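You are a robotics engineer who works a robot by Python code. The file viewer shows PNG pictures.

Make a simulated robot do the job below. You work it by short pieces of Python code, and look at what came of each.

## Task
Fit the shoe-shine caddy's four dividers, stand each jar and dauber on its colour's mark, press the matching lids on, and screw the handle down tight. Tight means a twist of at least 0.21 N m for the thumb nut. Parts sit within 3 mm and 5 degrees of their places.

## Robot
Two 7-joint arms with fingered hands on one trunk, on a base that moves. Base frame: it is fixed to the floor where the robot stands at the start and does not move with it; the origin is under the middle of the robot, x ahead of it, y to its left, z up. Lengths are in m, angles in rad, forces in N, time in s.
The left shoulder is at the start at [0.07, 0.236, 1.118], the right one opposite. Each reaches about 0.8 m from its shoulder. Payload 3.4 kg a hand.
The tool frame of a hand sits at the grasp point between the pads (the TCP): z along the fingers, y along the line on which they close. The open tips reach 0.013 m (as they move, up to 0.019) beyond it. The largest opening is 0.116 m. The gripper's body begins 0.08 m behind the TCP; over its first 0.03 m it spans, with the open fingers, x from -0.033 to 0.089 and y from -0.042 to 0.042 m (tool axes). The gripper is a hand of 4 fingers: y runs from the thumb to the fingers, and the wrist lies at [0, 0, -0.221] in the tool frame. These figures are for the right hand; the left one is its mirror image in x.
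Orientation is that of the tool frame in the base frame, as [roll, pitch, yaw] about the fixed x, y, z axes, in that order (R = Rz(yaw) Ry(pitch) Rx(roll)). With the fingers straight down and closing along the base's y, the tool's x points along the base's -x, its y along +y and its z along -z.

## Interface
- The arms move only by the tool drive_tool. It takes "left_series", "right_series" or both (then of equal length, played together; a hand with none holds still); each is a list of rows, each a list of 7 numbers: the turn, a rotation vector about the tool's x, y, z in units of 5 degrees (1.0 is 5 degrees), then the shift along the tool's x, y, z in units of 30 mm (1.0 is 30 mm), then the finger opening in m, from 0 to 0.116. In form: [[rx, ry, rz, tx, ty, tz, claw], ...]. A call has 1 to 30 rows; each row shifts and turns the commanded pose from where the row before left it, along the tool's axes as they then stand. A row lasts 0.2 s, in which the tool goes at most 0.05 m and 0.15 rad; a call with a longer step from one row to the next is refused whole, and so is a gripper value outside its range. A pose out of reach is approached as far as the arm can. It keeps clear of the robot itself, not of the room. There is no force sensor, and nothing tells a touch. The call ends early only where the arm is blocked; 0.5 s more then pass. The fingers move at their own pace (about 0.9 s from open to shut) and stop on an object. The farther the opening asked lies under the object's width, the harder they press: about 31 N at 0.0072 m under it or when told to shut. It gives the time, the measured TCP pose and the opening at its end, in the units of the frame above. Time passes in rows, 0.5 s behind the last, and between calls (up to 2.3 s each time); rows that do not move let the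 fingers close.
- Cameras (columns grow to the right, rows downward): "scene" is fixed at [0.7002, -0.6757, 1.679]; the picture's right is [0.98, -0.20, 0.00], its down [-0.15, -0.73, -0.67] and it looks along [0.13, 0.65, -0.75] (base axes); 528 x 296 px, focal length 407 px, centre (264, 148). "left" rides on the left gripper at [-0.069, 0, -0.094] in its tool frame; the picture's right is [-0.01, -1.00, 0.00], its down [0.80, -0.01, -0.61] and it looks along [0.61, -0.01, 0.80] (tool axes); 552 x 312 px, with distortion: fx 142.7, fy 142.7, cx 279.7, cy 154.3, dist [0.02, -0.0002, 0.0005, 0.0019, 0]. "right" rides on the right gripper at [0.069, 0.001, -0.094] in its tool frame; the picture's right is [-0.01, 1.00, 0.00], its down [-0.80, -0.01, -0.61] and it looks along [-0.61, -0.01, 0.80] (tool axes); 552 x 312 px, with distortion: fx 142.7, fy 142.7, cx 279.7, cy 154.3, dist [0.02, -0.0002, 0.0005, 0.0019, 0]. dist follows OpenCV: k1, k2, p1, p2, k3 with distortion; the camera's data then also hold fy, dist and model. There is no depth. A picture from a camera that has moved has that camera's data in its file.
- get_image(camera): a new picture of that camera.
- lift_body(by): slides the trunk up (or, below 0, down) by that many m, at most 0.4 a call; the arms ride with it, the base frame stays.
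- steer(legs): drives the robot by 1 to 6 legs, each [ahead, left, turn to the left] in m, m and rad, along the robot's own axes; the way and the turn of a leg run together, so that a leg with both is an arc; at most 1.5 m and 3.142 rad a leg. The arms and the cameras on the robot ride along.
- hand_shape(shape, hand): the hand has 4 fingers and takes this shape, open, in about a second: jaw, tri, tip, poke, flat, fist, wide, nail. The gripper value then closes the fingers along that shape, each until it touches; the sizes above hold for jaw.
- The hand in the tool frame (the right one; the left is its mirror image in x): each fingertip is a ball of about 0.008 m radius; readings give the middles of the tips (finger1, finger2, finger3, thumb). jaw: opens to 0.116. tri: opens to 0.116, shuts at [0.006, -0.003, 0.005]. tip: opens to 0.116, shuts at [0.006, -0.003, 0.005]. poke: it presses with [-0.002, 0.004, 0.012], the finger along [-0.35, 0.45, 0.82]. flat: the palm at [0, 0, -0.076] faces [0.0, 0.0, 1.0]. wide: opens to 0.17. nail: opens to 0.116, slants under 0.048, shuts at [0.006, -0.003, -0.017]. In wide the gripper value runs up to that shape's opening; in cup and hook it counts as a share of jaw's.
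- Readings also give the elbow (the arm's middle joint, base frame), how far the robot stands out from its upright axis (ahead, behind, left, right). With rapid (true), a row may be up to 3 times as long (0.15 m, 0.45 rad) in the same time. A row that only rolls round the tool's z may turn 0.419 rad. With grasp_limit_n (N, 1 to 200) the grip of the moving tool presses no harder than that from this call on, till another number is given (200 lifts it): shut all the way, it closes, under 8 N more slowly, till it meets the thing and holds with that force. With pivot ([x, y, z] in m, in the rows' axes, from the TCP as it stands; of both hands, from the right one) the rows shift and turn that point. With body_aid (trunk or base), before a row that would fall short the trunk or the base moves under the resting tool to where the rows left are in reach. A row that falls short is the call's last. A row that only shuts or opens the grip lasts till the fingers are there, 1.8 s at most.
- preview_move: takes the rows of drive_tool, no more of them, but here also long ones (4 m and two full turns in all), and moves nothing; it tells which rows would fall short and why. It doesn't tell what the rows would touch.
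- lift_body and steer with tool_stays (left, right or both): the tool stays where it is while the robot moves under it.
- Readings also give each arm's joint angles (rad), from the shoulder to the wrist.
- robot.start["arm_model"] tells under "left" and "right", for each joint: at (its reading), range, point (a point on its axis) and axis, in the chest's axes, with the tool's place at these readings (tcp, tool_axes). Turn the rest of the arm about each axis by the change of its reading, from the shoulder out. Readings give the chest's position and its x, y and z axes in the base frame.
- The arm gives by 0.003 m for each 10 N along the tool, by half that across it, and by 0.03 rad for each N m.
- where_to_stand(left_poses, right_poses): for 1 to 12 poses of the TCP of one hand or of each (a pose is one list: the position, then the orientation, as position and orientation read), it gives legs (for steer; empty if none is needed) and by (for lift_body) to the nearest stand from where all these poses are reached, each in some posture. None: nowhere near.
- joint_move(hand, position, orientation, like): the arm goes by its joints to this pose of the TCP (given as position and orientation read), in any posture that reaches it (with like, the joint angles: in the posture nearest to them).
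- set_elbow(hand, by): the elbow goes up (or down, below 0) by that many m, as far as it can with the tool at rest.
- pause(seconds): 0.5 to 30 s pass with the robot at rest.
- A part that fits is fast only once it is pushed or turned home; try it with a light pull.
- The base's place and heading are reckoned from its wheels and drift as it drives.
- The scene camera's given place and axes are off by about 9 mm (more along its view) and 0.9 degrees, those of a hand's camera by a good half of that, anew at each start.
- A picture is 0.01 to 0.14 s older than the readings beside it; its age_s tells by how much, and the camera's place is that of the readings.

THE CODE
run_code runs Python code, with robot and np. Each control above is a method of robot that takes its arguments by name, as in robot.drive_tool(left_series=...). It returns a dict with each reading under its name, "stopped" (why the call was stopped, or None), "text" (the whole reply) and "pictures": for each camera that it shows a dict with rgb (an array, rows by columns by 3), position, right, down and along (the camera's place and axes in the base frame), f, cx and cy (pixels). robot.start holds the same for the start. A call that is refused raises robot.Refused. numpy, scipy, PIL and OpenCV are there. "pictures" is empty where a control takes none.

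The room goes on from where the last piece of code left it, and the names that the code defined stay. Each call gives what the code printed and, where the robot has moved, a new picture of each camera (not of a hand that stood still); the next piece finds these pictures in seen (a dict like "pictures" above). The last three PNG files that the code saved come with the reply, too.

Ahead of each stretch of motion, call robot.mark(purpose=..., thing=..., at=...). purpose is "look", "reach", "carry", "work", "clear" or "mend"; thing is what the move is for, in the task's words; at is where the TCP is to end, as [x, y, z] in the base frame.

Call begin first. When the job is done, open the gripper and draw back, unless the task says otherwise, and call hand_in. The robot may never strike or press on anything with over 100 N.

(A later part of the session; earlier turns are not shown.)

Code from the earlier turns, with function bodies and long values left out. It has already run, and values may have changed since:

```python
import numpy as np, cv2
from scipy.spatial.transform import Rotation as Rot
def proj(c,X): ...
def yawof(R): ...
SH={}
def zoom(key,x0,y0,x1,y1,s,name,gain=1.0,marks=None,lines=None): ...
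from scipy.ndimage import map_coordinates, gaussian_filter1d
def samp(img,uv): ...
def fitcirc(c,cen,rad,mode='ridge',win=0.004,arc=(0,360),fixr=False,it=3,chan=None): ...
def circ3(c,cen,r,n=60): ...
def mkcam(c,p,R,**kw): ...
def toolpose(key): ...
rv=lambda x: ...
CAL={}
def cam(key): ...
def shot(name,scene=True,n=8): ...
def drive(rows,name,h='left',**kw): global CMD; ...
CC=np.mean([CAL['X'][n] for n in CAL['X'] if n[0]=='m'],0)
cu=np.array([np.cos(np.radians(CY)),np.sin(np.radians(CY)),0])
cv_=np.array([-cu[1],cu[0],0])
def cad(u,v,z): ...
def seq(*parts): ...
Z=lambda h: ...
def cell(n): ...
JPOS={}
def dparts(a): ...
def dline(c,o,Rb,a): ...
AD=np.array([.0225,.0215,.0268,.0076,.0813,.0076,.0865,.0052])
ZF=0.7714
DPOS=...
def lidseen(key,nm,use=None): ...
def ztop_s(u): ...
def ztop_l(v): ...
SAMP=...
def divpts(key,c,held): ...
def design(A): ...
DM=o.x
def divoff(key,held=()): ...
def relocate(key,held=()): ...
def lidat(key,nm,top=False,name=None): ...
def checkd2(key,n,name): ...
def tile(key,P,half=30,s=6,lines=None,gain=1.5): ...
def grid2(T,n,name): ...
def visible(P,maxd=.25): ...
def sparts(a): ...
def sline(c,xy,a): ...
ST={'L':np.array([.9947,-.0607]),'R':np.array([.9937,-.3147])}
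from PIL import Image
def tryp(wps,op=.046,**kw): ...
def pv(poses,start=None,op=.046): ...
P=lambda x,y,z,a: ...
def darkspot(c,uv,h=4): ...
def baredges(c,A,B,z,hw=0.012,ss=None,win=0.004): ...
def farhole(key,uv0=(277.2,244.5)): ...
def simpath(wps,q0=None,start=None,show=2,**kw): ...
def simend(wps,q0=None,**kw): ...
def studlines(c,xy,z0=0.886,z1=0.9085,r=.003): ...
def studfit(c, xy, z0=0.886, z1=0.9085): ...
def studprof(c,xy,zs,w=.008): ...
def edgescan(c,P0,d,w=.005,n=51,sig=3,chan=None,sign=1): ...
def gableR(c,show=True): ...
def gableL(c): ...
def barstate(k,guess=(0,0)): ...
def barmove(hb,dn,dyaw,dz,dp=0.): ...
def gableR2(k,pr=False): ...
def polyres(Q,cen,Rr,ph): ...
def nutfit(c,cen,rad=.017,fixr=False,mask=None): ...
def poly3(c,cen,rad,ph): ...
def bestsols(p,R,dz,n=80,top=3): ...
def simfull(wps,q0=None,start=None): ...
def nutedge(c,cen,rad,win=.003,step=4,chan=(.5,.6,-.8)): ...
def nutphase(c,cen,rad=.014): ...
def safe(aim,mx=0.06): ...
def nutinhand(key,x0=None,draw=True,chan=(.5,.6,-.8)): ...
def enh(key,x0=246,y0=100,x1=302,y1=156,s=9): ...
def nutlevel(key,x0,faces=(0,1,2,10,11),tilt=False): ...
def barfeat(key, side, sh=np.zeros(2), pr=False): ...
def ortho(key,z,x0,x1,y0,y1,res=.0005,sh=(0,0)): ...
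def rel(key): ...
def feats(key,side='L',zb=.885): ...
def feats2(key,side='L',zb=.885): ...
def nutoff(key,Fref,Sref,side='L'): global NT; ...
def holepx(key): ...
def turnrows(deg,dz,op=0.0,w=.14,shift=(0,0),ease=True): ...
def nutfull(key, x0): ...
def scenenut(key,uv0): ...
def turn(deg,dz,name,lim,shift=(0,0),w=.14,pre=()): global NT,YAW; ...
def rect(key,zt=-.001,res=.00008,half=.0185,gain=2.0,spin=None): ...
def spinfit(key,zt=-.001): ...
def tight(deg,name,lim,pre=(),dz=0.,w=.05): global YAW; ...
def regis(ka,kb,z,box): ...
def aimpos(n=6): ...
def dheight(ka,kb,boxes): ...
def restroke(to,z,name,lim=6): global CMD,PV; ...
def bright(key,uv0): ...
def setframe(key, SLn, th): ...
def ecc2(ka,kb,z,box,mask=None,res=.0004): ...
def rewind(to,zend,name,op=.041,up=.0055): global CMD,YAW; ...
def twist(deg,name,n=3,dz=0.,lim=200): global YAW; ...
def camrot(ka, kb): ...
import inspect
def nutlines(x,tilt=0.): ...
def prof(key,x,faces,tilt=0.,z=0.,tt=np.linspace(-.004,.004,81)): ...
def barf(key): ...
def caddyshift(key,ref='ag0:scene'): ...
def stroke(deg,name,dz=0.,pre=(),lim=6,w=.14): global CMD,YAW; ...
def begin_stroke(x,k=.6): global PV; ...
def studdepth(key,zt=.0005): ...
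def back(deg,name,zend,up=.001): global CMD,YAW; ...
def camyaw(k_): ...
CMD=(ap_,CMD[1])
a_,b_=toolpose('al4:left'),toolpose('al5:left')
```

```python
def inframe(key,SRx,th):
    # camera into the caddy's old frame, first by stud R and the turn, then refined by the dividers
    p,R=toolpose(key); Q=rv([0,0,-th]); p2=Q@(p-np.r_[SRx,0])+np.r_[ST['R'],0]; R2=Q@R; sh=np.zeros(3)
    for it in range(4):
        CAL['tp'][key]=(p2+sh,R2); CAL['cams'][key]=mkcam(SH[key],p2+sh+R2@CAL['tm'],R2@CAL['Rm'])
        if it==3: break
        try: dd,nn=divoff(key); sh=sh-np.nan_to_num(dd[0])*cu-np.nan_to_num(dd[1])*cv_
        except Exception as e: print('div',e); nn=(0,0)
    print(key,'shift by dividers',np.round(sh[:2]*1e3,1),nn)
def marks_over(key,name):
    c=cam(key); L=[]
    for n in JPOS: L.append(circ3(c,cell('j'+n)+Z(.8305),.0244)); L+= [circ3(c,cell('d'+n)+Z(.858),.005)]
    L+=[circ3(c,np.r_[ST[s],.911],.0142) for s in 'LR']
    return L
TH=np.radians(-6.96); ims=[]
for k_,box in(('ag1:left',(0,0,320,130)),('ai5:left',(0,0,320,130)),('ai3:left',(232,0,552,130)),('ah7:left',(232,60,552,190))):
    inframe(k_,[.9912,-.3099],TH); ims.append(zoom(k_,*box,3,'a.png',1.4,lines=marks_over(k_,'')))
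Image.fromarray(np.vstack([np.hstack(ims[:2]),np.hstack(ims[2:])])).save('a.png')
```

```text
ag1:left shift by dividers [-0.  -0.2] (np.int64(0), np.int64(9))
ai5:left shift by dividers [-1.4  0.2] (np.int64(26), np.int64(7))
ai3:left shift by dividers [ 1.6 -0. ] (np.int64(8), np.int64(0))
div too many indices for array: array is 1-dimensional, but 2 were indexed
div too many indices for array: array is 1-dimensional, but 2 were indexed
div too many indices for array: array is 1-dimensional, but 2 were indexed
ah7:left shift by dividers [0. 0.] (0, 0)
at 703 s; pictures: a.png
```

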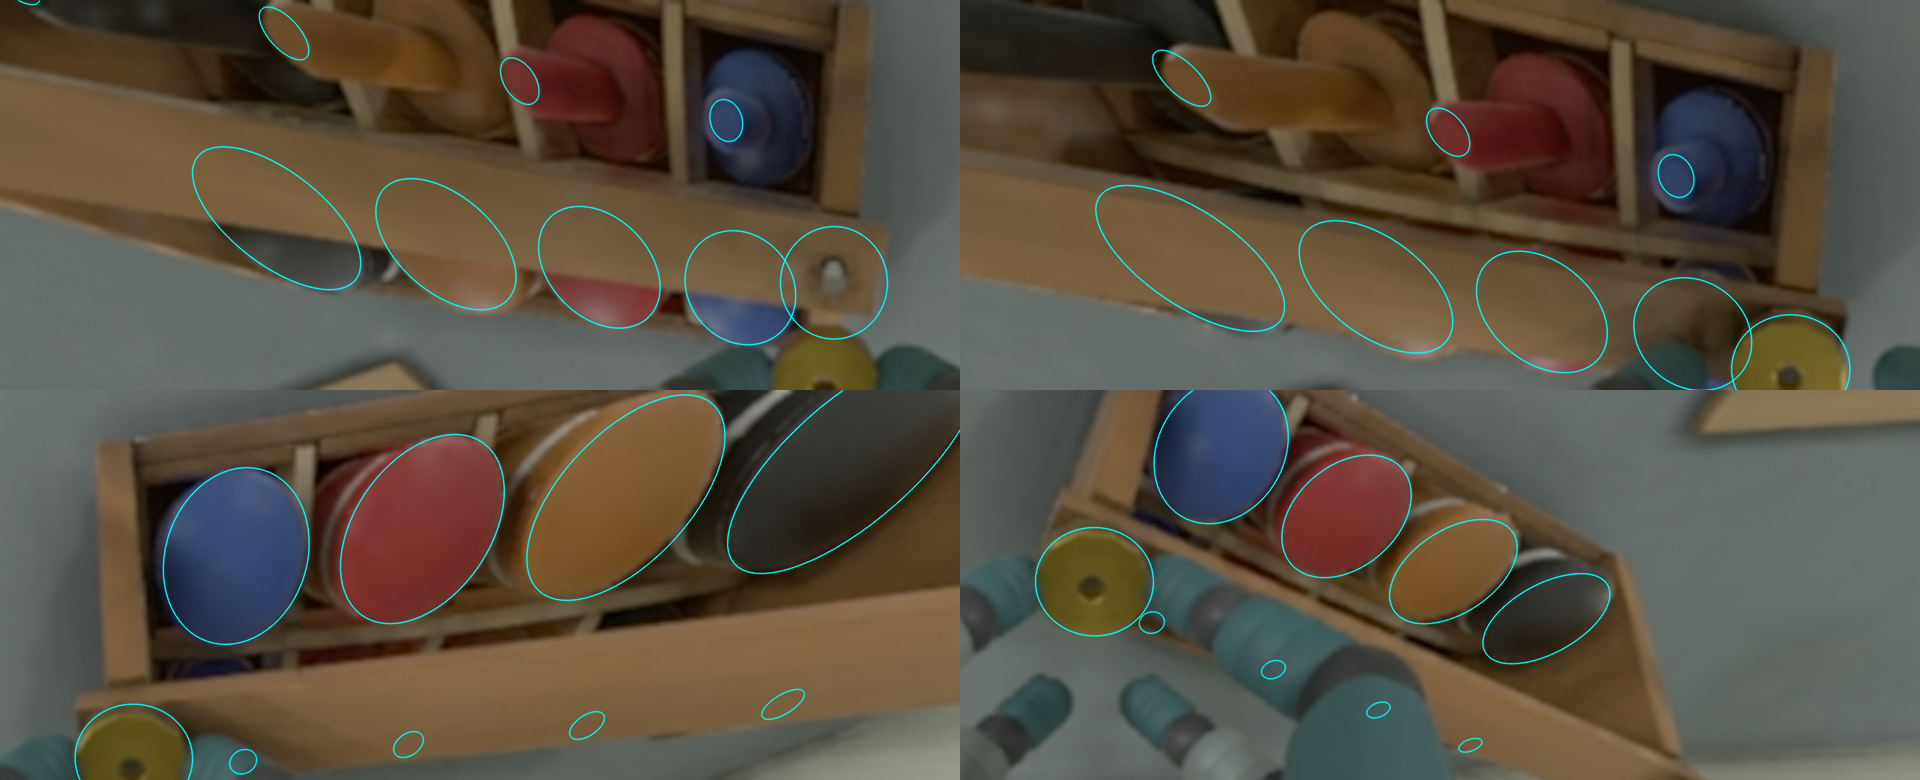

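```python
for k_ in('ai3:left','ah7:left'):
    for n in JPOS:
        q,rr,e,kk=fitcirc(cam(k_),cell('j'+n)+Z(.8305),.0244,'edge',win=.0025,arc=(-20,200),fixr=True); print(k_,n,np.round((q-cell('j'+n))[:2]*1e3,1),round(e*1e3,2),kk)
for k_ in('ag1:left','ai5:left'):
    for n in('br','red','blu'):
        q,rr,e,kk=fitcirc(cam(k_),cell('d'+n)+Z(.858),.005,'edge',win=.002,it=2); print(k_,'dauber',n,np.round((q-cell('d'+n))[:2]*1e3,1),round(rr*1e3,1))
CMD=(aimpos(),CMD[1]); p0=CMD[0]
wps=[(p0+Z(.045),CMD[1]),P(.975,-.17,1.0,173)]
rows=seq((wps,.06,dict(v=.03,w=.12,blend=.02))); 
for r_ in rows[:2]: r_[6]=.043
print(len(rows),robot.preview_move(left_series=rows)['text'][:200]); simfull(wps)
```

```text
ai3:left blk [-1.  -0.6] 0.31 24
ai3:left br [-1.2 -1.3] 0.15 35
ai3:left red [0.2 0. ] 0.24 37
ai3:left blu [ 0.4 -1.1] 0.17 40
ah7:left blk [-2.4 -1.5] 0.62 23
ah7:left br [-2.2 -2.3] 0.33 31
ah7:left red [-0.5 -0.5] 0.34 35
ah7:left blu [-0.5 -1.4] 0.19 41
ag1:left dauber br [-0.6 -0.4] 5.0
ag1:left dauber red [ 0.2 -0.1] 5.1
ag1:left dauber blu [0.1 1.4] 6.0
ai5:left dauber br [-1.7 -0.7] 5.0
ai5:left dauber red [-1.2  0. ] 5.3
ai5:left dauber blu [-1.1  1.5] 5.9
15 left hand would fall short: row 8, 9, 10, 11, 12, 13, 14 (row 8: joint 7 at its end (1 is at the shoulder); short by 0.016 m and 0.122 rad; another posture of the arm reaches the last pose; with body_
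    [ 0.98 -0.33  0.96] 244 [ 1.41  0.44 -1.72  1.37  1.47 -1.33 -2.4 ] e 0.0000 step 0.03
    [ 0.98 -0.17  1.  ] 173 [ 2.08  0.85 -2.55  2.25  1.13 -0.94 -2.98] e 0.2405 step 0.58
at 703 s; pictures: scene
```

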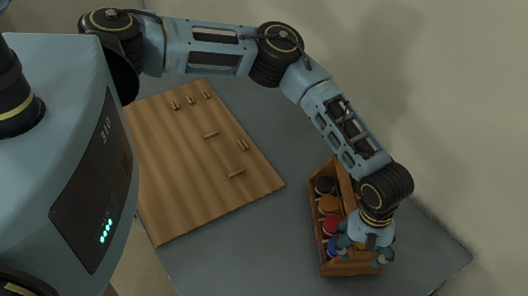

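```python
wps=[(p0+Z(.045),CMD[1]),P(1.008,-.14,.99,272)]
rows=seq((wps,.07,dict(v=.03,w=.12,blend=.02)))
for r_ in rows[:2]: r_[6]=.043
t_=robot.preview_move(left_series=rows)['text']; print(len(rows),t_[:200]); simfull(wps)
if 'every row' in t_:
    robot.mark(purpose='clear',thing='thumb nut',at=[float(a) for a in wps[-1][0]])
    drive(rows,'am1'); YAW=272; shot('am1')
    inframe('am1:left',[.9890,-.3105],np.radians(-7.5)); zoom('am1:left',200,0,360,200,6,'a.png',1.4,lines=marks_over('am1:left',''))
```

```text
12 every row is in reach
left fingertips at the last pose, as now bent (base frame): [[0.973, -0.122, 0.985], [0.977, -0.16, 0.984], [1.035, -0.157, 0.984], [1.034, -0.12, 0.984]]
    [ 0.98 -0.33  0.96] 244 [ 1.41  0.44 -1.72  1.37  1.47 -1.33 -2.4 ] e 0.0000 step 0.03
    [ 1.01 -0.14  0.99] 272 [ 1.47  0.98 -1.71  1.61  1.51 -1.36 -2.22] e 0.0000 step 0.06
t 705.9 stop None p [ 1.0044 -0.1402  0.9886] yaw 272.74 lean [-0.07 -0.4 ] w 0.0698 q [1.494, 1.004, -1.731, 1.646, 1.515, -1.344, -2.196] elb [0.7934, 0.0756, 1.28] chest [0.4562, -0.3051, 1.2962]
   meas-cmd [-3.6 -0.2 -1.4] [-0.4   0.07  0.74]
am1 pose [ 1.0051 -0.1395  0.9894] yaw 272.76 lean [-0.04 -0.4 ] tips [[-0.0186, 0.0429, 0.004], [0.0193, 0.0435, 0.0047], [0.0192, -0.0432, 0.0057], [-0.0186, -0.0426, 0.0046]]
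am1:left shift by dividers [0.  1.8] (np.int64(0), np.int64(4))
at 706 s; pictures: scene, left, a.png
```

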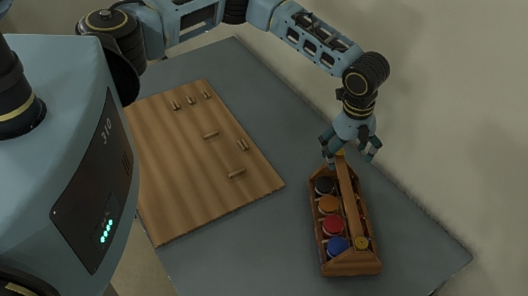

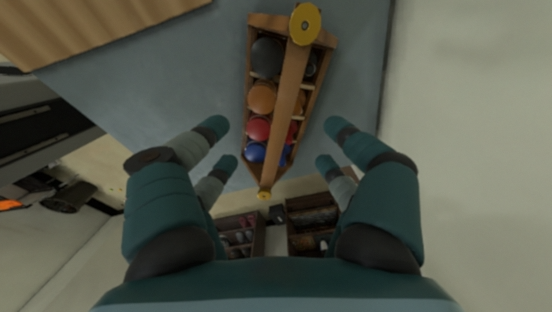

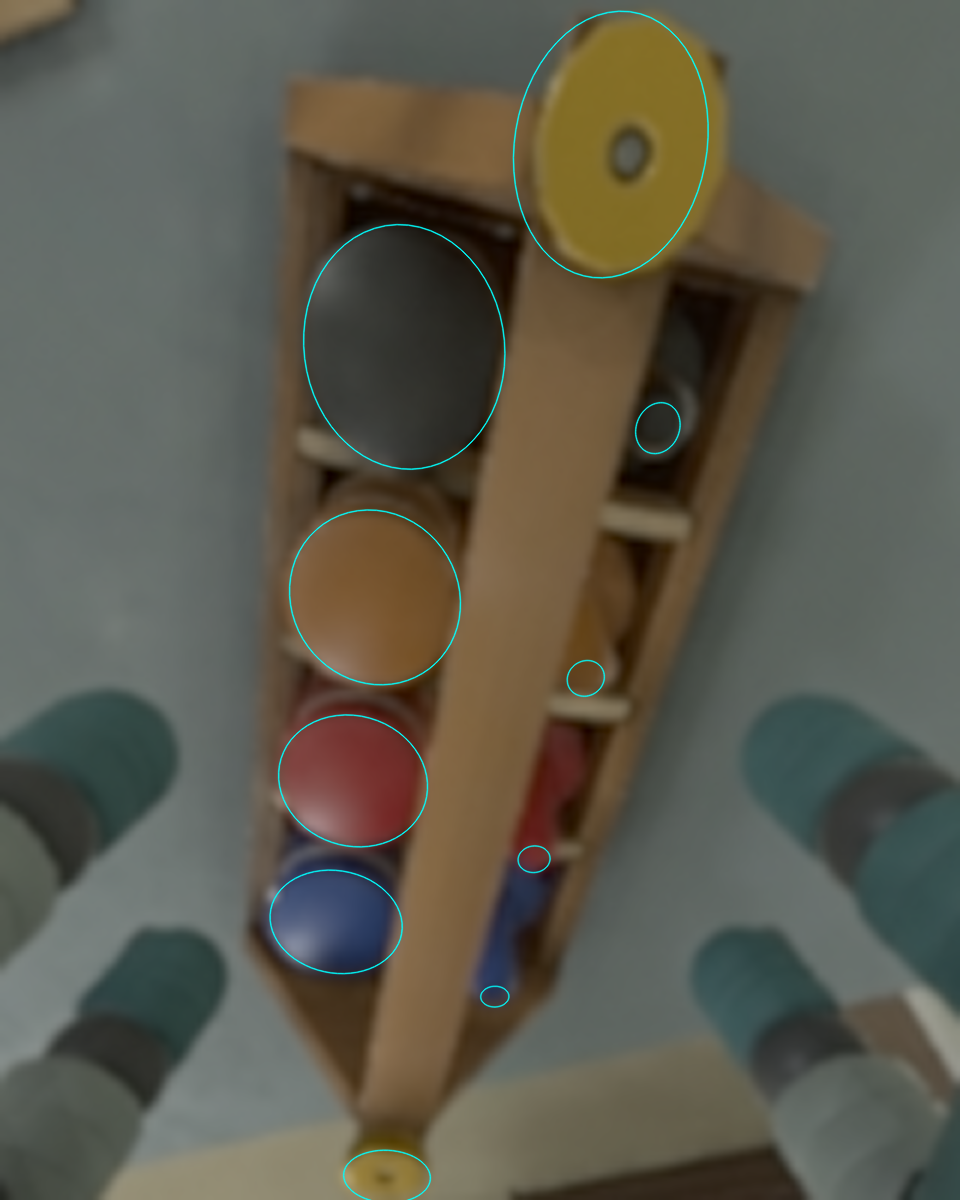

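```python
key='am1:left'
for d_ in(CAL['tp'],CAL['cams']): d_.pop(key,None)
c=cam(key)
nL=fitcirc(c,[1.0255,-.0590,.911],.0138,'edge',win=.003,chan=[-1,-1,2.]); nR=fitcirc(c,[.9890,-.3105,.911],.0138,'edge',win=.003,chan=[-1,-1,2.],arc=(180,360),fixr=True)
hL=fitcirc(c,nL[0],.003,'edge',win=.0015,chan=[1,1,0]); print(nL,hL,nR,np.linalg.norm(nL[0]-nR[0]))
SLf=hL[0][:2]; SRf=nR[0][:2]; thf=np.arctan2(*(SLf-SRf)[::-1])-np.arctan2(*(ST['L']-ST['R'])[::-1]); print('turn',np.degrees(thf),'centre shift',(SLf+SRf)/2-(ST['L']+ST['R'])/2)
setframe(key,SLf,thf); c=cam(key)
L=[]
for n in JPOS:
    q,rr,e,kk=fitcirc(c,cell('j'+n)+Z(.8305),.0244,'edge',win=.003,arc=(60,300),fixr=True); L.append(circ3(c,q,rr)); print(n,np.round((q-cell('j'+n))[:2]*1e3,1),round(e*1e3,2),kk)
for n in DPOS:
    q,rr,e,kk=fitcirc(c,cell('d'+n)+Z(.858),.005,'edge',win=.002,it=2); print('dauber',n,np.round((q-cell('d'+n))[:2]*1e3,1),round(rr*1e3,1))
rim=[proj(c,[cad(u,v,.81) for u,v in((-.0675,-.13),(-.0675,.13))]),proj(c,[cad(u,v,.81) for u,v in((.0675,-.13),(.0675,.13))])]
a=zoom(key,230,0,350,200,7,'a.png',1.9,lines=marks_over(key,'')); b=zoom(key,230,0,350,200,7,'a.png',1.9); Image.fromarray(np.hstack([a,b])).save('a.png')
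```

```text
(array([ 1.0258, -0.0604,  0.911 ]), np.float64(0.013821992301926354), 0.00013659245883728636, 72) (array([ 1.0257, -0.0604,  0.911 ]), np.float64(0.0031824599527271505), 0.00012427498824775399, 72) (array([ 0.9873, -0.3102,  0.911 ]), 0.0138, 0.0003761488500906955, 24) 0.25280375034975816
turn -8.510253368671592 centre shift [0.0123 0.0024]
blk [-3.1 -1.3] 0.45 28
br [-2.5 -2.1] 0.42 34
red [-1.  -0.3] 0.5 32
blu [-1.3 -0.4] 0.95 17
dauber blk [-1.7  0.7] 6.6
dauber br [-0.9  1.9] 7.0
dauber red [0.4 1.5] 5.0
dauber blu [-0.4  2.4] 4.5
at 706 s; pictures: a.png
```

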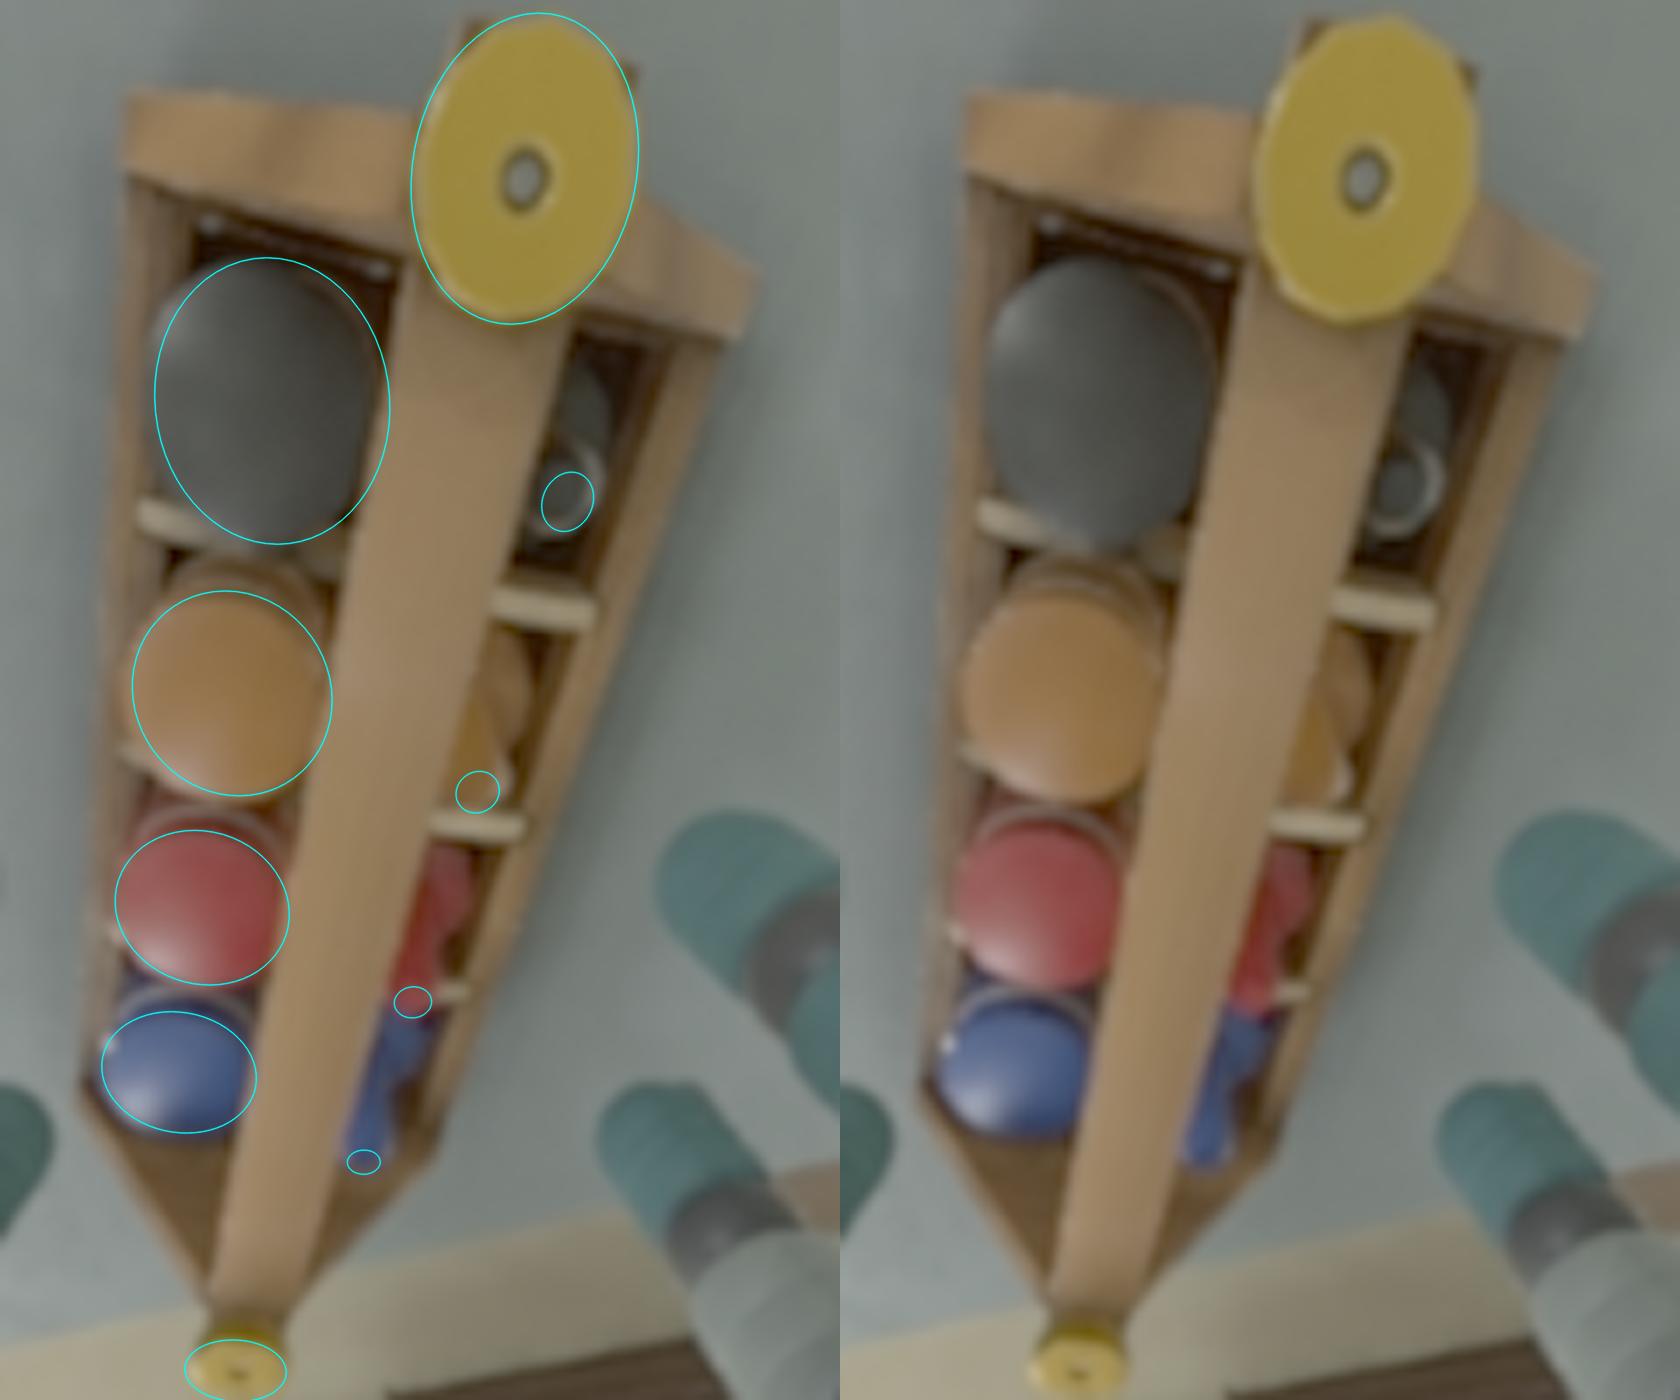

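```python
print({k_:np.round(v,4) for k_,v in CAL['X'].items()})
print(SAMP[:6],len(SAMP),DM)
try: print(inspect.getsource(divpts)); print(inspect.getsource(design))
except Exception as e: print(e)
print([(k_[:-5],round(yawof(toolpose(k_)[1])),np.round(toolpose(k_)[0],3).tolist()) for k_ in SH if k_.endswith('left') and 'read' in SH[k_] and toolpose(k_)[0][0]>.85][-230:-60])
```

```text
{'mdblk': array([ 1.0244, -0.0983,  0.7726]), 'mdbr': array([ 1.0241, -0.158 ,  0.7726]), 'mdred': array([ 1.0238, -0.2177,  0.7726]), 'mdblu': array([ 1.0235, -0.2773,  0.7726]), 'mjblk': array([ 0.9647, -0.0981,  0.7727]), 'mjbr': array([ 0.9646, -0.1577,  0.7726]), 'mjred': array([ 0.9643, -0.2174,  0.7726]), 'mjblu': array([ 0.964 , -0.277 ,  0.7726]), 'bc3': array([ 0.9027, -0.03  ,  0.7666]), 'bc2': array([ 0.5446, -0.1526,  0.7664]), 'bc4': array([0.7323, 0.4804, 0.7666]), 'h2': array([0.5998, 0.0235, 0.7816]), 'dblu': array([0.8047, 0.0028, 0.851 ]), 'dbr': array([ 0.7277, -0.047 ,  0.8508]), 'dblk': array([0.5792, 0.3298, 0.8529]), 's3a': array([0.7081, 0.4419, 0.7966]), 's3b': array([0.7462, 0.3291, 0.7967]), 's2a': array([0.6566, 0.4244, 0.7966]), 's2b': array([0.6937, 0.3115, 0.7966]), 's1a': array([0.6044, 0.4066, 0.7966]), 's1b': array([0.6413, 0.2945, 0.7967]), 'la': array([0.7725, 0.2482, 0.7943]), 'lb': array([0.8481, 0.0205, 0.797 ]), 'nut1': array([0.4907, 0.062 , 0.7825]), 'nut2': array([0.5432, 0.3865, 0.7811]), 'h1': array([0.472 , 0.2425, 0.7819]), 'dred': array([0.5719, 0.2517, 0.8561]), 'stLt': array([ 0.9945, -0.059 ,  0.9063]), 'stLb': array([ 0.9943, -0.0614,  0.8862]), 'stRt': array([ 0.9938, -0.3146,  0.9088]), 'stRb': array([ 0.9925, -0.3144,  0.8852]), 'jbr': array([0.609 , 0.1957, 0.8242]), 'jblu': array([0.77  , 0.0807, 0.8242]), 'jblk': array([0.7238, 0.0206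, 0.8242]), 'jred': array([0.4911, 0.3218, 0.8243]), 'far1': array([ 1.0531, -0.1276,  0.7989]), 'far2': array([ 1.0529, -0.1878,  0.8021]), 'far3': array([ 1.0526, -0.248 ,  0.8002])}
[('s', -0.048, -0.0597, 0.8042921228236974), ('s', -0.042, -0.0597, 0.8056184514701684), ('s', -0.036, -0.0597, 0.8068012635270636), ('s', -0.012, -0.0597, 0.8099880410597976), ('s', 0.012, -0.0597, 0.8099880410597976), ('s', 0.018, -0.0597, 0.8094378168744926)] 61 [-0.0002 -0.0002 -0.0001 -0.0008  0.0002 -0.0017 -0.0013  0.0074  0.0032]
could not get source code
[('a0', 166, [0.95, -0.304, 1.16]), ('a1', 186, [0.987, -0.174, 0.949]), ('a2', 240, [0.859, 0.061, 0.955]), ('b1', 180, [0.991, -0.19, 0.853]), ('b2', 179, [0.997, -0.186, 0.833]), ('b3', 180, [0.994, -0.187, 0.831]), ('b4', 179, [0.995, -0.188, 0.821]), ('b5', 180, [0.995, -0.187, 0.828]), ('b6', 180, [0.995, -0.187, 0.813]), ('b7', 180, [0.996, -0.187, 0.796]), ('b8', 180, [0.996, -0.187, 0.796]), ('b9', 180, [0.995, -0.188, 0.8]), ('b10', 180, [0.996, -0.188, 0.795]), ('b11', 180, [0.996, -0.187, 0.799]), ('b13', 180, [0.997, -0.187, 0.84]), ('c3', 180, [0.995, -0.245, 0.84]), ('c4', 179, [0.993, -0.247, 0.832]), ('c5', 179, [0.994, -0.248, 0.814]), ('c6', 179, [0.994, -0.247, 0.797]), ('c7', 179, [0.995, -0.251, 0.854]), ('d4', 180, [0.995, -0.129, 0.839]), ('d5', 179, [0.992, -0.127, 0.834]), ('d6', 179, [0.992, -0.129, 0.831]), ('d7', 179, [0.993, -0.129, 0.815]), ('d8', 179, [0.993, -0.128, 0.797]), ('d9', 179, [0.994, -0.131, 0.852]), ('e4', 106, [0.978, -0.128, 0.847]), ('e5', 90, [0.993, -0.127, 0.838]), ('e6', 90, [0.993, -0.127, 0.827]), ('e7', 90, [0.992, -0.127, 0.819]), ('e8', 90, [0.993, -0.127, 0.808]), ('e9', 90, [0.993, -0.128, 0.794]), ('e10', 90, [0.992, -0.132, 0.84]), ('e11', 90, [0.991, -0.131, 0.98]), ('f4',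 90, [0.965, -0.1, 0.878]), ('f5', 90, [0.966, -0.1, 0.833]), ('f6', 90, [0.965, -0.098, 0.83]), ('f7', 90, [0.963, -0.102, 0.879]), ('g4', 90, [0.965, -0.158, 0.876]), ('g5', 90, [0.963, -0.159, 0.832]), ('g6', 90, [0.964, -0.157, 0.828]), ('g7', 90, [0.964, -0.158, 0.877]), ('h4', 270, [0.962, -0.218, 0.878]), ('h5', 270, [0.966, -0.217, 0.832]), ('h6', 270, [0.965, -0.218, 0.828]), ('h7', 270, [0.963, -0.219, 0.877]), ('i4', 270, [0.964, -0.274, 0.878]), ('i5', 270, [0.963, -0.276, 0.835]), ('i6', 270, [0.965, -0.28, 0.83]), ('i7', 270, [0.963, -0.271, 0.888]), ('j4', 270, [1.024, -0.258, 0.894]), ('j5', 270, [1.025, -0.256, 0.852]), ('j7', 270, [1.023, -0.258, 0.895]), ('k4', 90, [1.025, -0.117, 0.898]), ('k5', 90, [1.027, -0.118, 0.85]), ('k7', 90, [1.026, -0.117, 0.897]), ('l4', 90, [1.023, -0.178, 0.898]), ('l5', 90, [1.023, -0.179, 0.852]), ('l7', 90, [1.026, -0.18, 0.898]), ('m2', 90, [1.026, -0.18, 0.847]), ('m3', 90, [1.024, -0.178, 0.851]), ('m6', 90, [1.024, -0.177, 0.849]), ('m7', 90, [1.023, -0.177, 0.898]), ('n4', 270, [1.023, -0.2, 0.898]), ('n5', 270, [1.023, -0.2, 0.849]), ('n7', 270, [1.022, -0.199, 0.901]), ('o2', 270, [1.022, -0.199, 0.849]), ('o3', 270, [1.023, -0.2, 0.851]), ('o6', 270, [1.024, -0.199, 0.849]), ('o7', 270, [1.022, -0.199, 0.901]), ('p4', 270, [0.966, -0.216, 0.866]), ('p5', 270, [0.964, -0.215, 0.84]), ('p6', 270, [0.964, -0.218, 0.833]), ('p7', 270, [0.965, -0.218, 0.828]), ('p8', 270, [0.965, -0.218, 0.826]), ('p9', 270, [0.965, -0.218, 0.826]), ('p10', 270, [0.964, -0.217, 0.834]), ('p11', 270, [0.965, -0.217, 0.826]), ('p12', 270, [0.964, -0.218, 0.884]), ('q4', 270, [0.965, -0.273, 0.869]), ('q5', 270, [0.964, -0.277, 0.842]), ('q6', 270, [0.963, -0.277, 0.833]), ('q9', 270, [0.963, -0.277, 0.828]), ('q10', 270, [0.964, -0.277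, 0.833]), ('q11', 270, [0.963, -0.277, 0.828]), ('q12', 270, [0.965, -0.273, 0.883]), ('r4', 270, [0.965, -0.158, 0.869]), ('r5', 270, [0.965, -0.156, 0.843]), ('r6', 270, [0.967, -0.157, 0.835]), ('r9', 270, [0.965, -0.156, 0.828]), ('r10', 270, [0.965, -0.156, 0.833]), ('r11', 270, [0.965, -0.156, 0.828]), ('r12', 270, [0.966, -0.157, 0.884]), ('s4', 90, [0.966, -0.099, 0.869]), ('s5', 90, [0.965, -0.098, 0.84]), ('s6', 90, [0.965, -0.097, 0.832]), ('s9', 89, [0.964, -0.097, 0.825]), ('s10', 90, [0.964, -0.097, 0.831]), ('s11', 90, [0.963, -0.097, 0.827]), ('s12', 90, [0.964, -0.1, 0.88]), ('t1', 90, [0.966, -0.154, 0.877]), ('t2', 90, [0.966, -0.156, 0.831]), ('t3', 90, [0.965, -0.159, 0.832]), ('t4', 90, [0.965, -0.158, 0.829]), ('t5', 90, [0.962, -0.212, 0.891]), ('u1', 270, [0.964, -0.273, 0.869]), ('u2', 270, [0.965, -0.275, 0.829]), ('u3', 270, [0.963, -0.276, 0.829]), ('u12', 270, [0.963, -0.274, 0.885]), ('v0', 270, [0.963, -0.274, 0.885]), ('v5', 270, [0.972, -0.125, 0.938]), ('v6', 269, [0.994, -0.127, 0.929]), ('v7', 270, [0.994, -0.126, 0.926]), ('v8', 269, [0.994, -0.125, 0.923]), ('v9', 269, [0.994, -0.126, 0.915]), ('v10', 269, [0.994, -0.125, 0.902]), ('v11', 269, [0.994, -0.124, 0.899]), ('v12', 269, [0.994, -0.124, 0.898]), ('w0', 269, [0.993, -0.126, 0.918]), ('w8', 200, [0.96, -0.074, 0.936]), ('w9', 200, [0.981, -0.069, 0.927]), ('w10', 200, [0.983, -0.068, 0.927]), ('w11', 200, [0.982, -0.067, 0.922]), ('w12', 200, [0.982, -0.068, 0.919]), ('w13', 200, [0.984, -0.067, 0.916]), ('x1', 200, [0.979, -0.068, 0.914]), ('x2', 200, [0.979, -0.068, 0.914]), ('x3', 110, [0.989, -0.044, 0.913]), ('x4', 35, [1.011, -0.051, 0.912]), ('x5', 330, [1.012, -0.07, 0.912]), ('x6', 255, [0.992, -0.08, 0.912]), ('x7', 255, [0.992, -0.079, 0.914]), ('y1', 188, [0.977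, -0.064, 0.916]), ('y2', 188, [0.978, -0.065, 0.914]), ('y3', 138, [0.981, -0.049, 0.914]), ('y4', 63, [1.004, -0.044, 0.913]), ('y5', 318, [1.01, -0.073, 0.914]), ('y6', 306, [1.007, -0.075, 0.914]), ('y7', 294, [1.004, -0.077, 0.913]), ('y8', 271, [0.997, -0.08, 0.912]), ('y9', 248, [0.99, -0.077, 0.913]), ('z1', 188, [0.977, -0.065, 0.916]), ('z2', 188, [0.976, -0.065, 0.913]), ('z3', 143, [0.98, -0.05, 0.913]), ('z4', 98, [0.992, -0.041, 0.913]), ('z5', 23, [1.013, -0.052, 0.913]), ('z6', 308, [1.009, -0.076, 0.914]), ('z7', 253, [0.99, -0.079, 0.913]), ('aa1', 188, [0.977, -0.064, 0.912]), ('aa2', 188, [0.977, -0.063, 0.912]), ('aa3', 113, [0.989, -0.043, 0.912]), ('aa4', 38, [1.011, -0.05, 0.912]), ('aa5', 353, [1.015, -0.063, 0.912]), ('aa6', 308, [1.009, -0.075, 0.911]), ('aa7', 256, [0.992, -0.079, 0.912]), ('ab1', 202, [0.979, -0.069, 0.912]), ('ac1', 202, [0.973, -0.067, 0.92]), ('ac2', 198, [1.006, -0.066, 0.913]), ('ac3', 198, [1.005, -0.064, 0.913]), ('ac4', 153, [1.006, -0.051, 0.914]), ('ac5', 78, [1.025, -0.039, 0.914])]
at 706 s; pictures: none, as the robot has not moved
```

```python
SL1=np.array([1.0232,-.0585])
def regL(key,th):
    # caddy frame from the nut L seen in this picture (hole centre) and the caddy's turn
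    for d_ in(CAL['tp'],CAL['cams']): d_.pop(key,None)
    p,R=toolpose(key); c=cam(key); zt=.9112
    h=fitcirc(c,np.r_[(p+R@[-.019,.0005,0])[:2],zt],.003,'edge',win=.002,chan=[1,1,0])[0]; setframe(key,h[:2],th); return h
pairs=[('x5',0),('ac9',-6.96),('aa5',0),('ac8',-6.96),('y7',0),('ac10',-6.96)]
ims=[]
for n_,t_ in pairs:
    k_=n_+':left'; h=regL(k_,np.radians(t_)); a=np.clip(255*(np.clip(ortho(k_,.8305,.915,1.015,-.2,-.05,.0003),0,255)/255)**(1/1.6),0,255).astype(np.uint8).copy()
    for n in('blk','br'): q=cell('j'+n); cv2.circle(a,(int((q[0]-.915)/.0003),int((-.05-q[1])/.0003)),int(.0244/.0003),(0,255,255),1,cv2.LINE_AA)
    cv2.putText(a,n_,(4,16),0,.55,(255,255,255),1); ims.append(a); print(n_,h)
Image.fromarray(np.vstack([np.hstack(ims[0::2]),np.hstack(ims[1::2])])).save('a.png')
```

```text
x5 [ 0.9966 -0.0616  0.9112]
ac9 [ 1.022  -0.0579  0.9112]
aa5 [ 0.9962 -0.0612  0.9112]
ac8 [ 1.0226 -0.0584  0.9112]
y7 [ 0.996  -0.062   0.9112]
ac10 [ 1.0225 -0.0581  0.9112]
at 706 s; pictures: a.png
```

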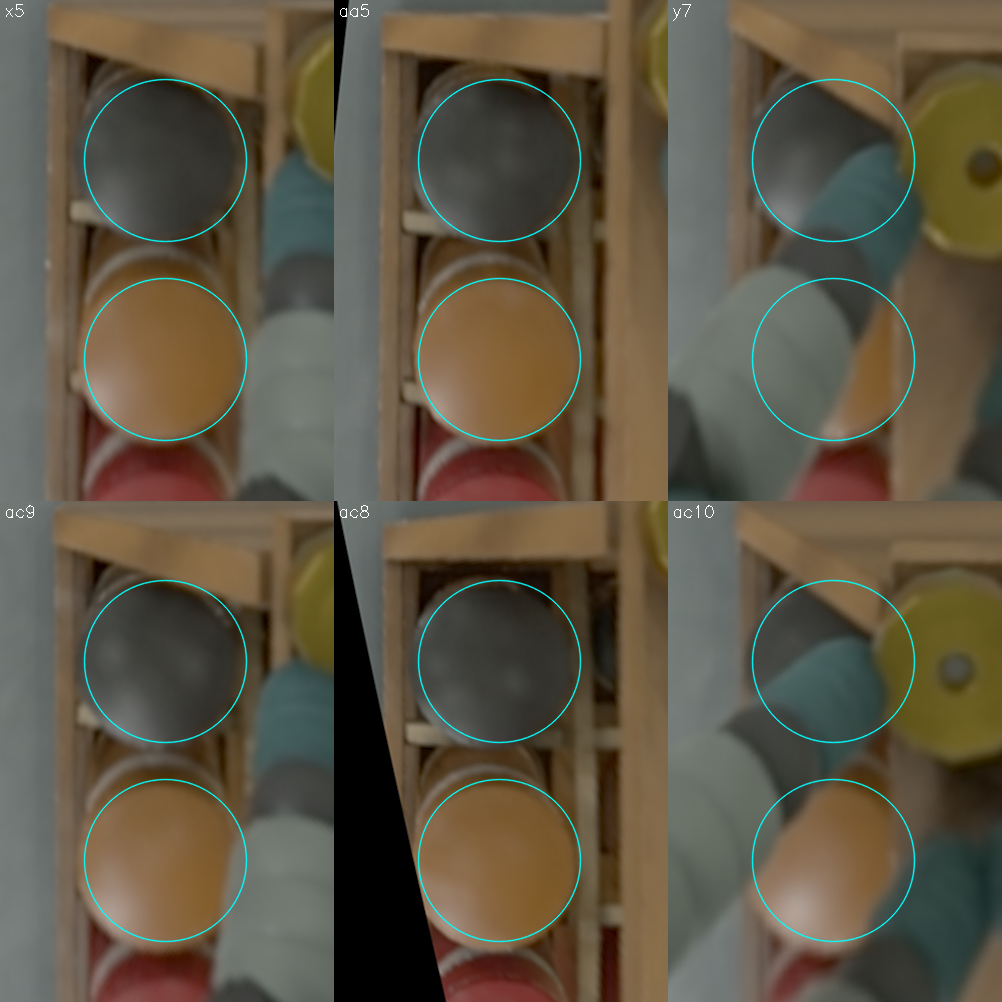

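```python
def ridge(c,P0,d,w=.005,n=67):
    t=np.linspace(-w,w,n); V=samp(c['rgb'],proj(c,np.array(P0)+t[:,None]*np.array(d))).reshape(n,3); s=V[:,1]+V[:,2]; g=gaussian_filter1d(s,2,order=1,mode='nearest'); j=s[12:-12].argmax()+12
    a=g[:j].argmax(); b=j+g[j:].argmin(); return (t[a]+t[b])/2,t[b]-t[a]
def local(key,n,arc=(0,360),vd=(.0597,)):
    c=cam(key); m=cell('j'+n); v0=(m[:2]-CC[:2])@cv_[:2]
    wo=np.median([edgescan(c,cad(-.0675,v0+dv,.81),cu,w=.004,n=41,sig=3,chan=[1,0,-1.])[0] for dv in np.linspace(-.02,.02,9)])
    sd=[np.round(np.array(ridge(c,cad(u,v,.8035),cv_))*1e3,1).tolist() for v in vd for u in(-.057,-.054)]
    q,rr,e,kk=fitcirc(c,m+Z(.8305),.0244,'edge',win=.003,arc=arc); o=(q-m)
    print(key[:-5].ljust(5),n.ljust(3),'lid',np.round(o[:2]*1e3,1),'r %.1f e %.2f'%(rr*1e3,e*1e3),'wall %.1f'%(wo*1e3),'u-wall %.1f'%((o[0]-wo)*1e3),'div',sd,'cam',np.round(c['position'],3)); return q,rr
T_=[]
for n_,t_ in [('x5',0),('y5',0),('aa5',0),('z5',0),('ac9',-6.96),('ac8',-6.96),('ac7',-6.96),('ad4',-6.96)]:
    k_=n_+':left'; regL(k_,np.radians(t_))
    try:
        L=[circ3(cam(k_),*local(k_,n)) for n in('blk','br')]; u,v=proj(cam(k_),cad(-.03,.06,.83))[0].astype(int); x0=int(np.clip(u-65,0,552-130)); y0=int(np.clip(v-50,0,200)); T_.append(zoom(k_,x0,y0,x0+130,y0+100,3.6,'a.png',1.6,lines=L))
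    except Exception as e: print(n_,e)
while len(T_)<8: T_.append(T_[0]*0)
Image.fromarray(np.vstack([np.hstack(T_[:4]),np.hstack(T_[4:8])])).save('a.png')
```

```text
x5    blk lid [-0.8  0.9] r 26.8 e 1.06 wall -0.6 u-wall -0.1 div [[1.9, 5.3], [1.4, 6.1]] cam [ 0.954 -0.034  1.005]
x5    br  lid [-1.3 -0.2] r 24.9 e 0.42 wall -0.7 u-wall -0.6 div [[1.9, 5.3], [1.4, 6.1]] cam [ 0.954 -0.034  1.005]
y5    blk lid [-4.4  0.6] r 25.4 e 0.49 wall -0.3 u-wall -4.0 div [[1.8, 5.5], [0.5, 4.7]] cam [ 0.959 -0.026  1.007]
y5    br  lid [-2.6  0. ] r 24.4 e 0.55 wall -0.6 u-wall -1.9 div [[1.8, 5.5], [0.5, 4.7]] cam [ 0.959 -0.026  1.007]
aa5   blk lid [-2.6  0.2] r 24.5 e 0.37 wall -0.2 u-wall -2.4 div [[1.5, 5.8], [1.1, 6.7]] cam [ 0.947 -0.053  1.004]
aa5   br  lid [-1.3 -0.7] r 24.6 e 0.29 wall -0.3 u-wall -1.0 div [[1.5, 5.8], [1.1, 6.7]] cam [ 0.947 -0.053  1.004]
z5    blk lid [-2.4  0. ] r 24.5 e 0.44 wall 0.4 u-wall -2.8 div [[0.8, 7.0], [0.6, 6.7]] cam [ 0.95  -0.077  1.006]
z5    br  lid [-1.7 -0.9] r 24.7 e 0.34 wall -2.2 u-wall 0.5 div [[0.8, 7.0], [0.6, 6.7]] cam [ 0.95  -0.077  1.006]
ac9   blk lid [-2.9 -0.2] r 25.4 e 0.64 wall 1.5 u-wall -4.5 div [[1.0, 5.6], [-0.2, 5.8]] cam [ 0.956 -0.033  1.006]
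ac9   br  lid [-2.1 -2.2] r 24.5 e 0.42 wall 2.1 u-wall -4.1 div [[1.0, 5.6], [-0.2, 5.8]] cam [ 0.956 -0.033  1.006]
ac8   blk lid [-2.7 -0.3] r 25.5 e 0.55 wall 0.7 u-wall -3.4 div [[0.4, 6.5], [0.2, 7.0]] cam [ 0.947 -0.068  1.006]
ac8   br  lid [-2.6 -0.2] r 26.7 e 0.61 wall -2.3 u-wall -0.3 div [[0.4, 6.5], [0.2, 7.0]] cam [ 0.947 -0.068  1.006]
ac7   blk lid [ 0.2 -0.1] r 26.9 e 0.55 wall 2.3 u-wall -2.1 div [[-4.1, 1.8], [-1.6, 6.2]] cam [ 0.967 -0.099  1.005]
ac7   br  lid [-1.8  1.2] r 25.2 e 1.12 wall 0.5 u-wall -2.3 div [[-4.1, 1.8], [-1.6, 6.2]] cam [ 0.967 -0.099  1.005]
ad4   blk lid [-2.2  0.3] r 25.1 e 0.63 wall 2.8 u-wall -4.9 div [[-0.2, 7.7], [2.3, 2.3]] cam [ 0.978 -0.106  1.006]
ad4   br  lid [-1.1 -0.6] r 23.2 e 0.80 wall -1.2 u-wall 0.1 div [[-0.2, 7.7], [2.3, 2.3]] cam [ 0.978 -0.106  1.006]
at 706 s; pictures: a.png
```

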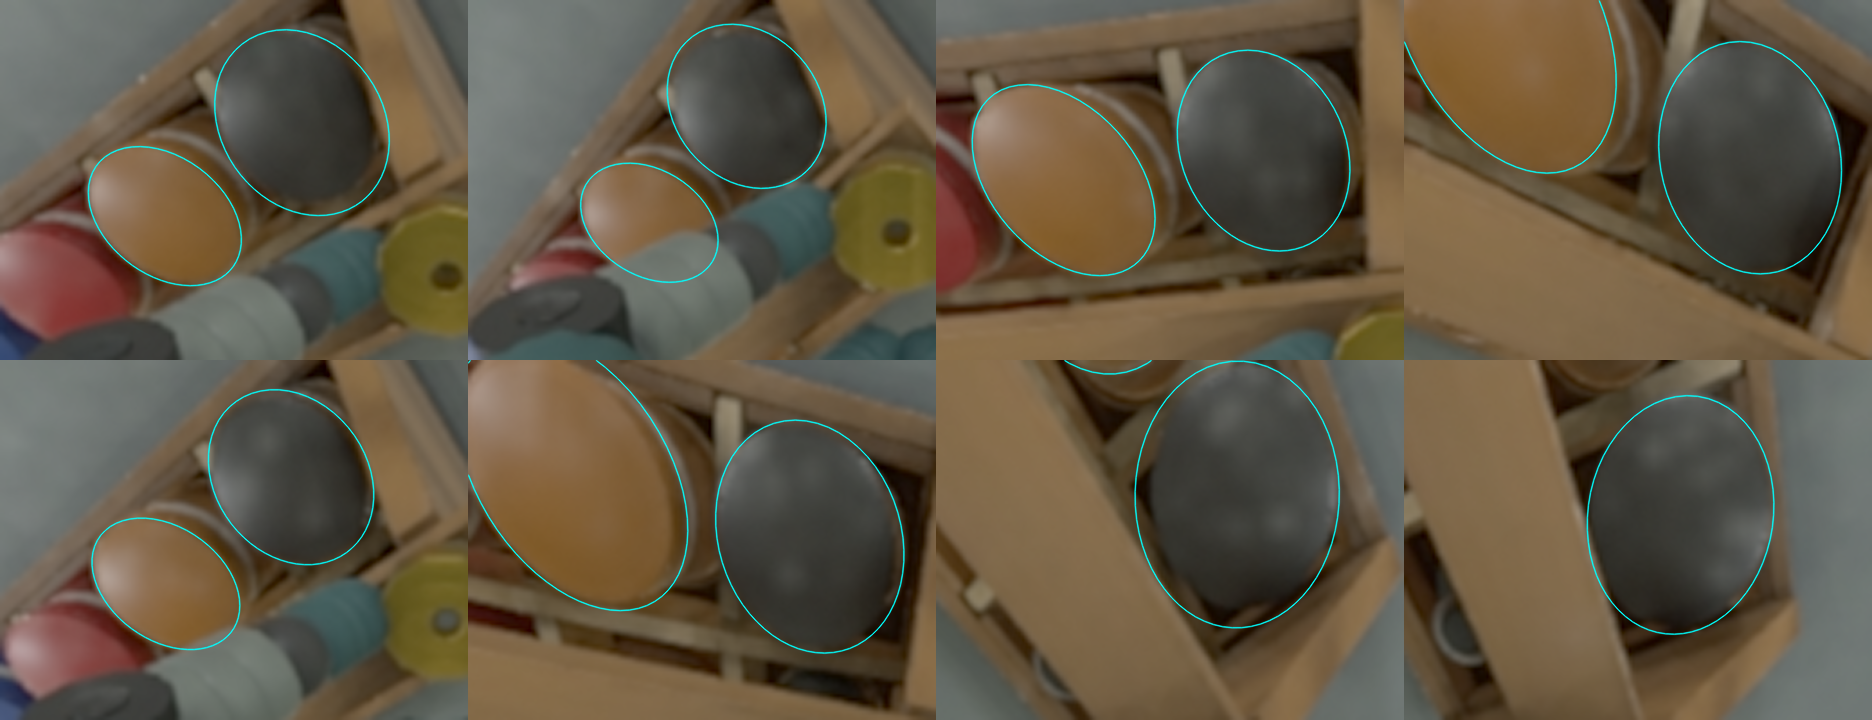

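```python
def regdiv(key,th,zt=.9115,it=3):
    for d_ in(CAL['tp'],CAL['cams']): d_.pop(key,None)
    p,R=toolpose(key); S=SL1 if th else ST['L']; Q=rv([0,0,-th]); p2=Q@(p-np.r_[S,0])+np.r_[ST['L'],0]; R2=Q@R; sh=np.zeros(3)
    for i in range(it+1):
        CAL['tp'][key]=(p2+sh,R2); CAL['cams'][key]=mkcam(SH[key],p2+sh+R2@CAL['tm'],R2@CAL['Rm'])
        if i==it: break
        dd,nn=divoff(key); sh=sh-np.nan_to_num(dd[0])*cu-np.nan_to_num(dd[1])*cv_
    print(key,'by dividers',np.round(sh[:2]*1e3,1),[int(a) for a in nn])
T_=[]
for n_,t_ in [('z1',0),('aa1',0),('w8',0),('ac2',-6.96),('ad1',-6.96),('ad2',-6.96)]:
    k_=n_+':left'; regdiv(k_,np.radians(t_)); c=cam(k_); L=[]
    for n in('blk','br','red'):
        q,rr,e,kk=fitcirc(c,cell('d'+n)+Z(.858),.005,'edge',win=.002,it=2); print('    cap',n,np.round((q-cell('d'+n))[:2]*1e3,1),round(rr*1e3,1)); L+=[circ3(c,cell('d'+n)+Z(.858),.005)]+dline(c,cell('d'+n)+Z(ZF),np.eye(3),AD)
    T_.append(zoom(k_,290,0,450,110,4,'a.png',1.8,lines=L))
Image.fromarray(np.vstack([np.hstack(T_[:3]),np.hstack(T_[3:])])).save('a.png')
```

```text
z1:left by dividers [-1.8  0.2] [24, 4]
    cap blk [0.9 1. ] 4.9
Traceback (most recent call last):
  File "code342", line 13, in <module>
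    q,rr,e,kk=fitcirc(c,cell('d'+n)+Z(.858),.005,'edge',win=.002,it=2); print('    cap',n,np.round((q-cell('d'+n))[:2]*1e3,1),round(rr*1e3,1)); L+=[circ3(c,cell('d'+n)+Z(.858),.005)]+dline(c,cell('d'+n)+Z(ZF),np.eye(3),AD)
                                                                                                                                                                                       ~~~~~^^^^^^^^^^^^^^^^^^^^^^^^^^^^^^^^^^
  File "code88", line 44, in dline
    def dline(c,o,Rb,a): return [np.vstack([h,h[:1]]) for h in [hull(c,o,Rb,p)[0] for p in dparts(a)]]
                                                                ~~~~^^^^^^^^^^
  File "code88", line 4, in hull
    P=np.vstack([o+(np.stack([r*np.cos(TH),r*np.sin(TH),0*TH+z],1))@Rb.T for z,r in circs]); uv=proj(c,P); h=ConvexHull(uv); return uv[h.vertices],P[h.vertices]
                    ~~~~~~~~^^^^^^^^^^^^^^^^^^^^^^^^^^^^^^^^^^^^^^
numpy.exceptions.AxisError: axis 1 is out of bounds for array of dimension 1
at 706 s; pictures: none, as the robot has not moved
```

```python
TH=np.linspace(0,2*np.pi,60,endpoint=False)
T_=[]
for n_,t_ in [('z1',0),('aa1',0),('w8',0),('ac2',-6.96),('ad1',-6.96),('ad2',-6.96)]:
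    k_=n_+':left'; regdiv(k_,np.radians(t_)); c=cam(k_); L=[]
    for n in('blk','br','red'):
        q,rr,e,kk=fitcirc(c,cell('d'+n)+Z(.858),.005,'edge',win=.002,it=2); print('    cap',n,np.round((q-cell('d'+n))[:2]*1e3,1),round(rr*1e3,1)); L+=[circ3(c,cell('d'+n)+Z(.858),.005)]+dline(c,cell('d'+n)+Z(ZF),np.eye(3),AD)
    T_.append(zoom(k_,290,0,450,110,4,'a.png',1.8,lines=L))
Image.fromarray(np.vstack([np.hstack(T_[:3]),np.hstack(T_[3:])])).save('a.png'); print(AD,dparts(AD))
```

```text
z1:left by dividers [-1.8  0.2] [24, 4]
    cap blk [0.9 1. ] 4.9
    cap br [-0.7  1.6] 5.1
    cap red [-0.8  2.5] 5.4
aa1:left by dividers [-1.1 -0.1] [23, 4]
    cap blk [0.4 0.6] 4.6
    cap br [-1.6  0.9] 4.8
    cap red [-0.7  2.3] 5.5
w8:left by dividers [-0.  -0.4] [0, 4]
    cap blk [ 0.5 -0.1] 5.6
    cap br [0.5 1.6] 6.0
    cap red [0.4 1.8] 5.5
ac2:left by dividers [-1.4 -1.3] [4, 3]
    cap blk [-1.2 -0.1] 5.9
    cap br [-1.6  1.5] 4.7
    cap red [-0.6  2.8] 5.6
ad1:left by dividers [-0.7 -0.4] [24, 4]
    cap blk [-0.5  1.1] 5.7
    cap br [-1.3  1.5] 5.1
    cap red [-0.3  2.2] 5.5
ad2:left by dividers [-0.8 -1.2] [24, 4]
    cap blk [-2.2  1. ] 4.5
    cap br [-0.9  2.5] 6.1
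    cap red [-0.1  2.1] 5.3
[0.0225 0.0215 0.0268 0.0076 0.0813 0.0076 0.0865 0.0052] [[(np.float64(0.0225), np.float64(0.0215)), (np.float64(0.0268), np.float64(0.0215))], [(np.float64(0.0288), np.float64(0.0076)), (np.float64(0.0813), np.float64(0.0076)), (np.float64(0.0865), np.float64(0.0052))]]
at 706 s; pictures: a.png
```

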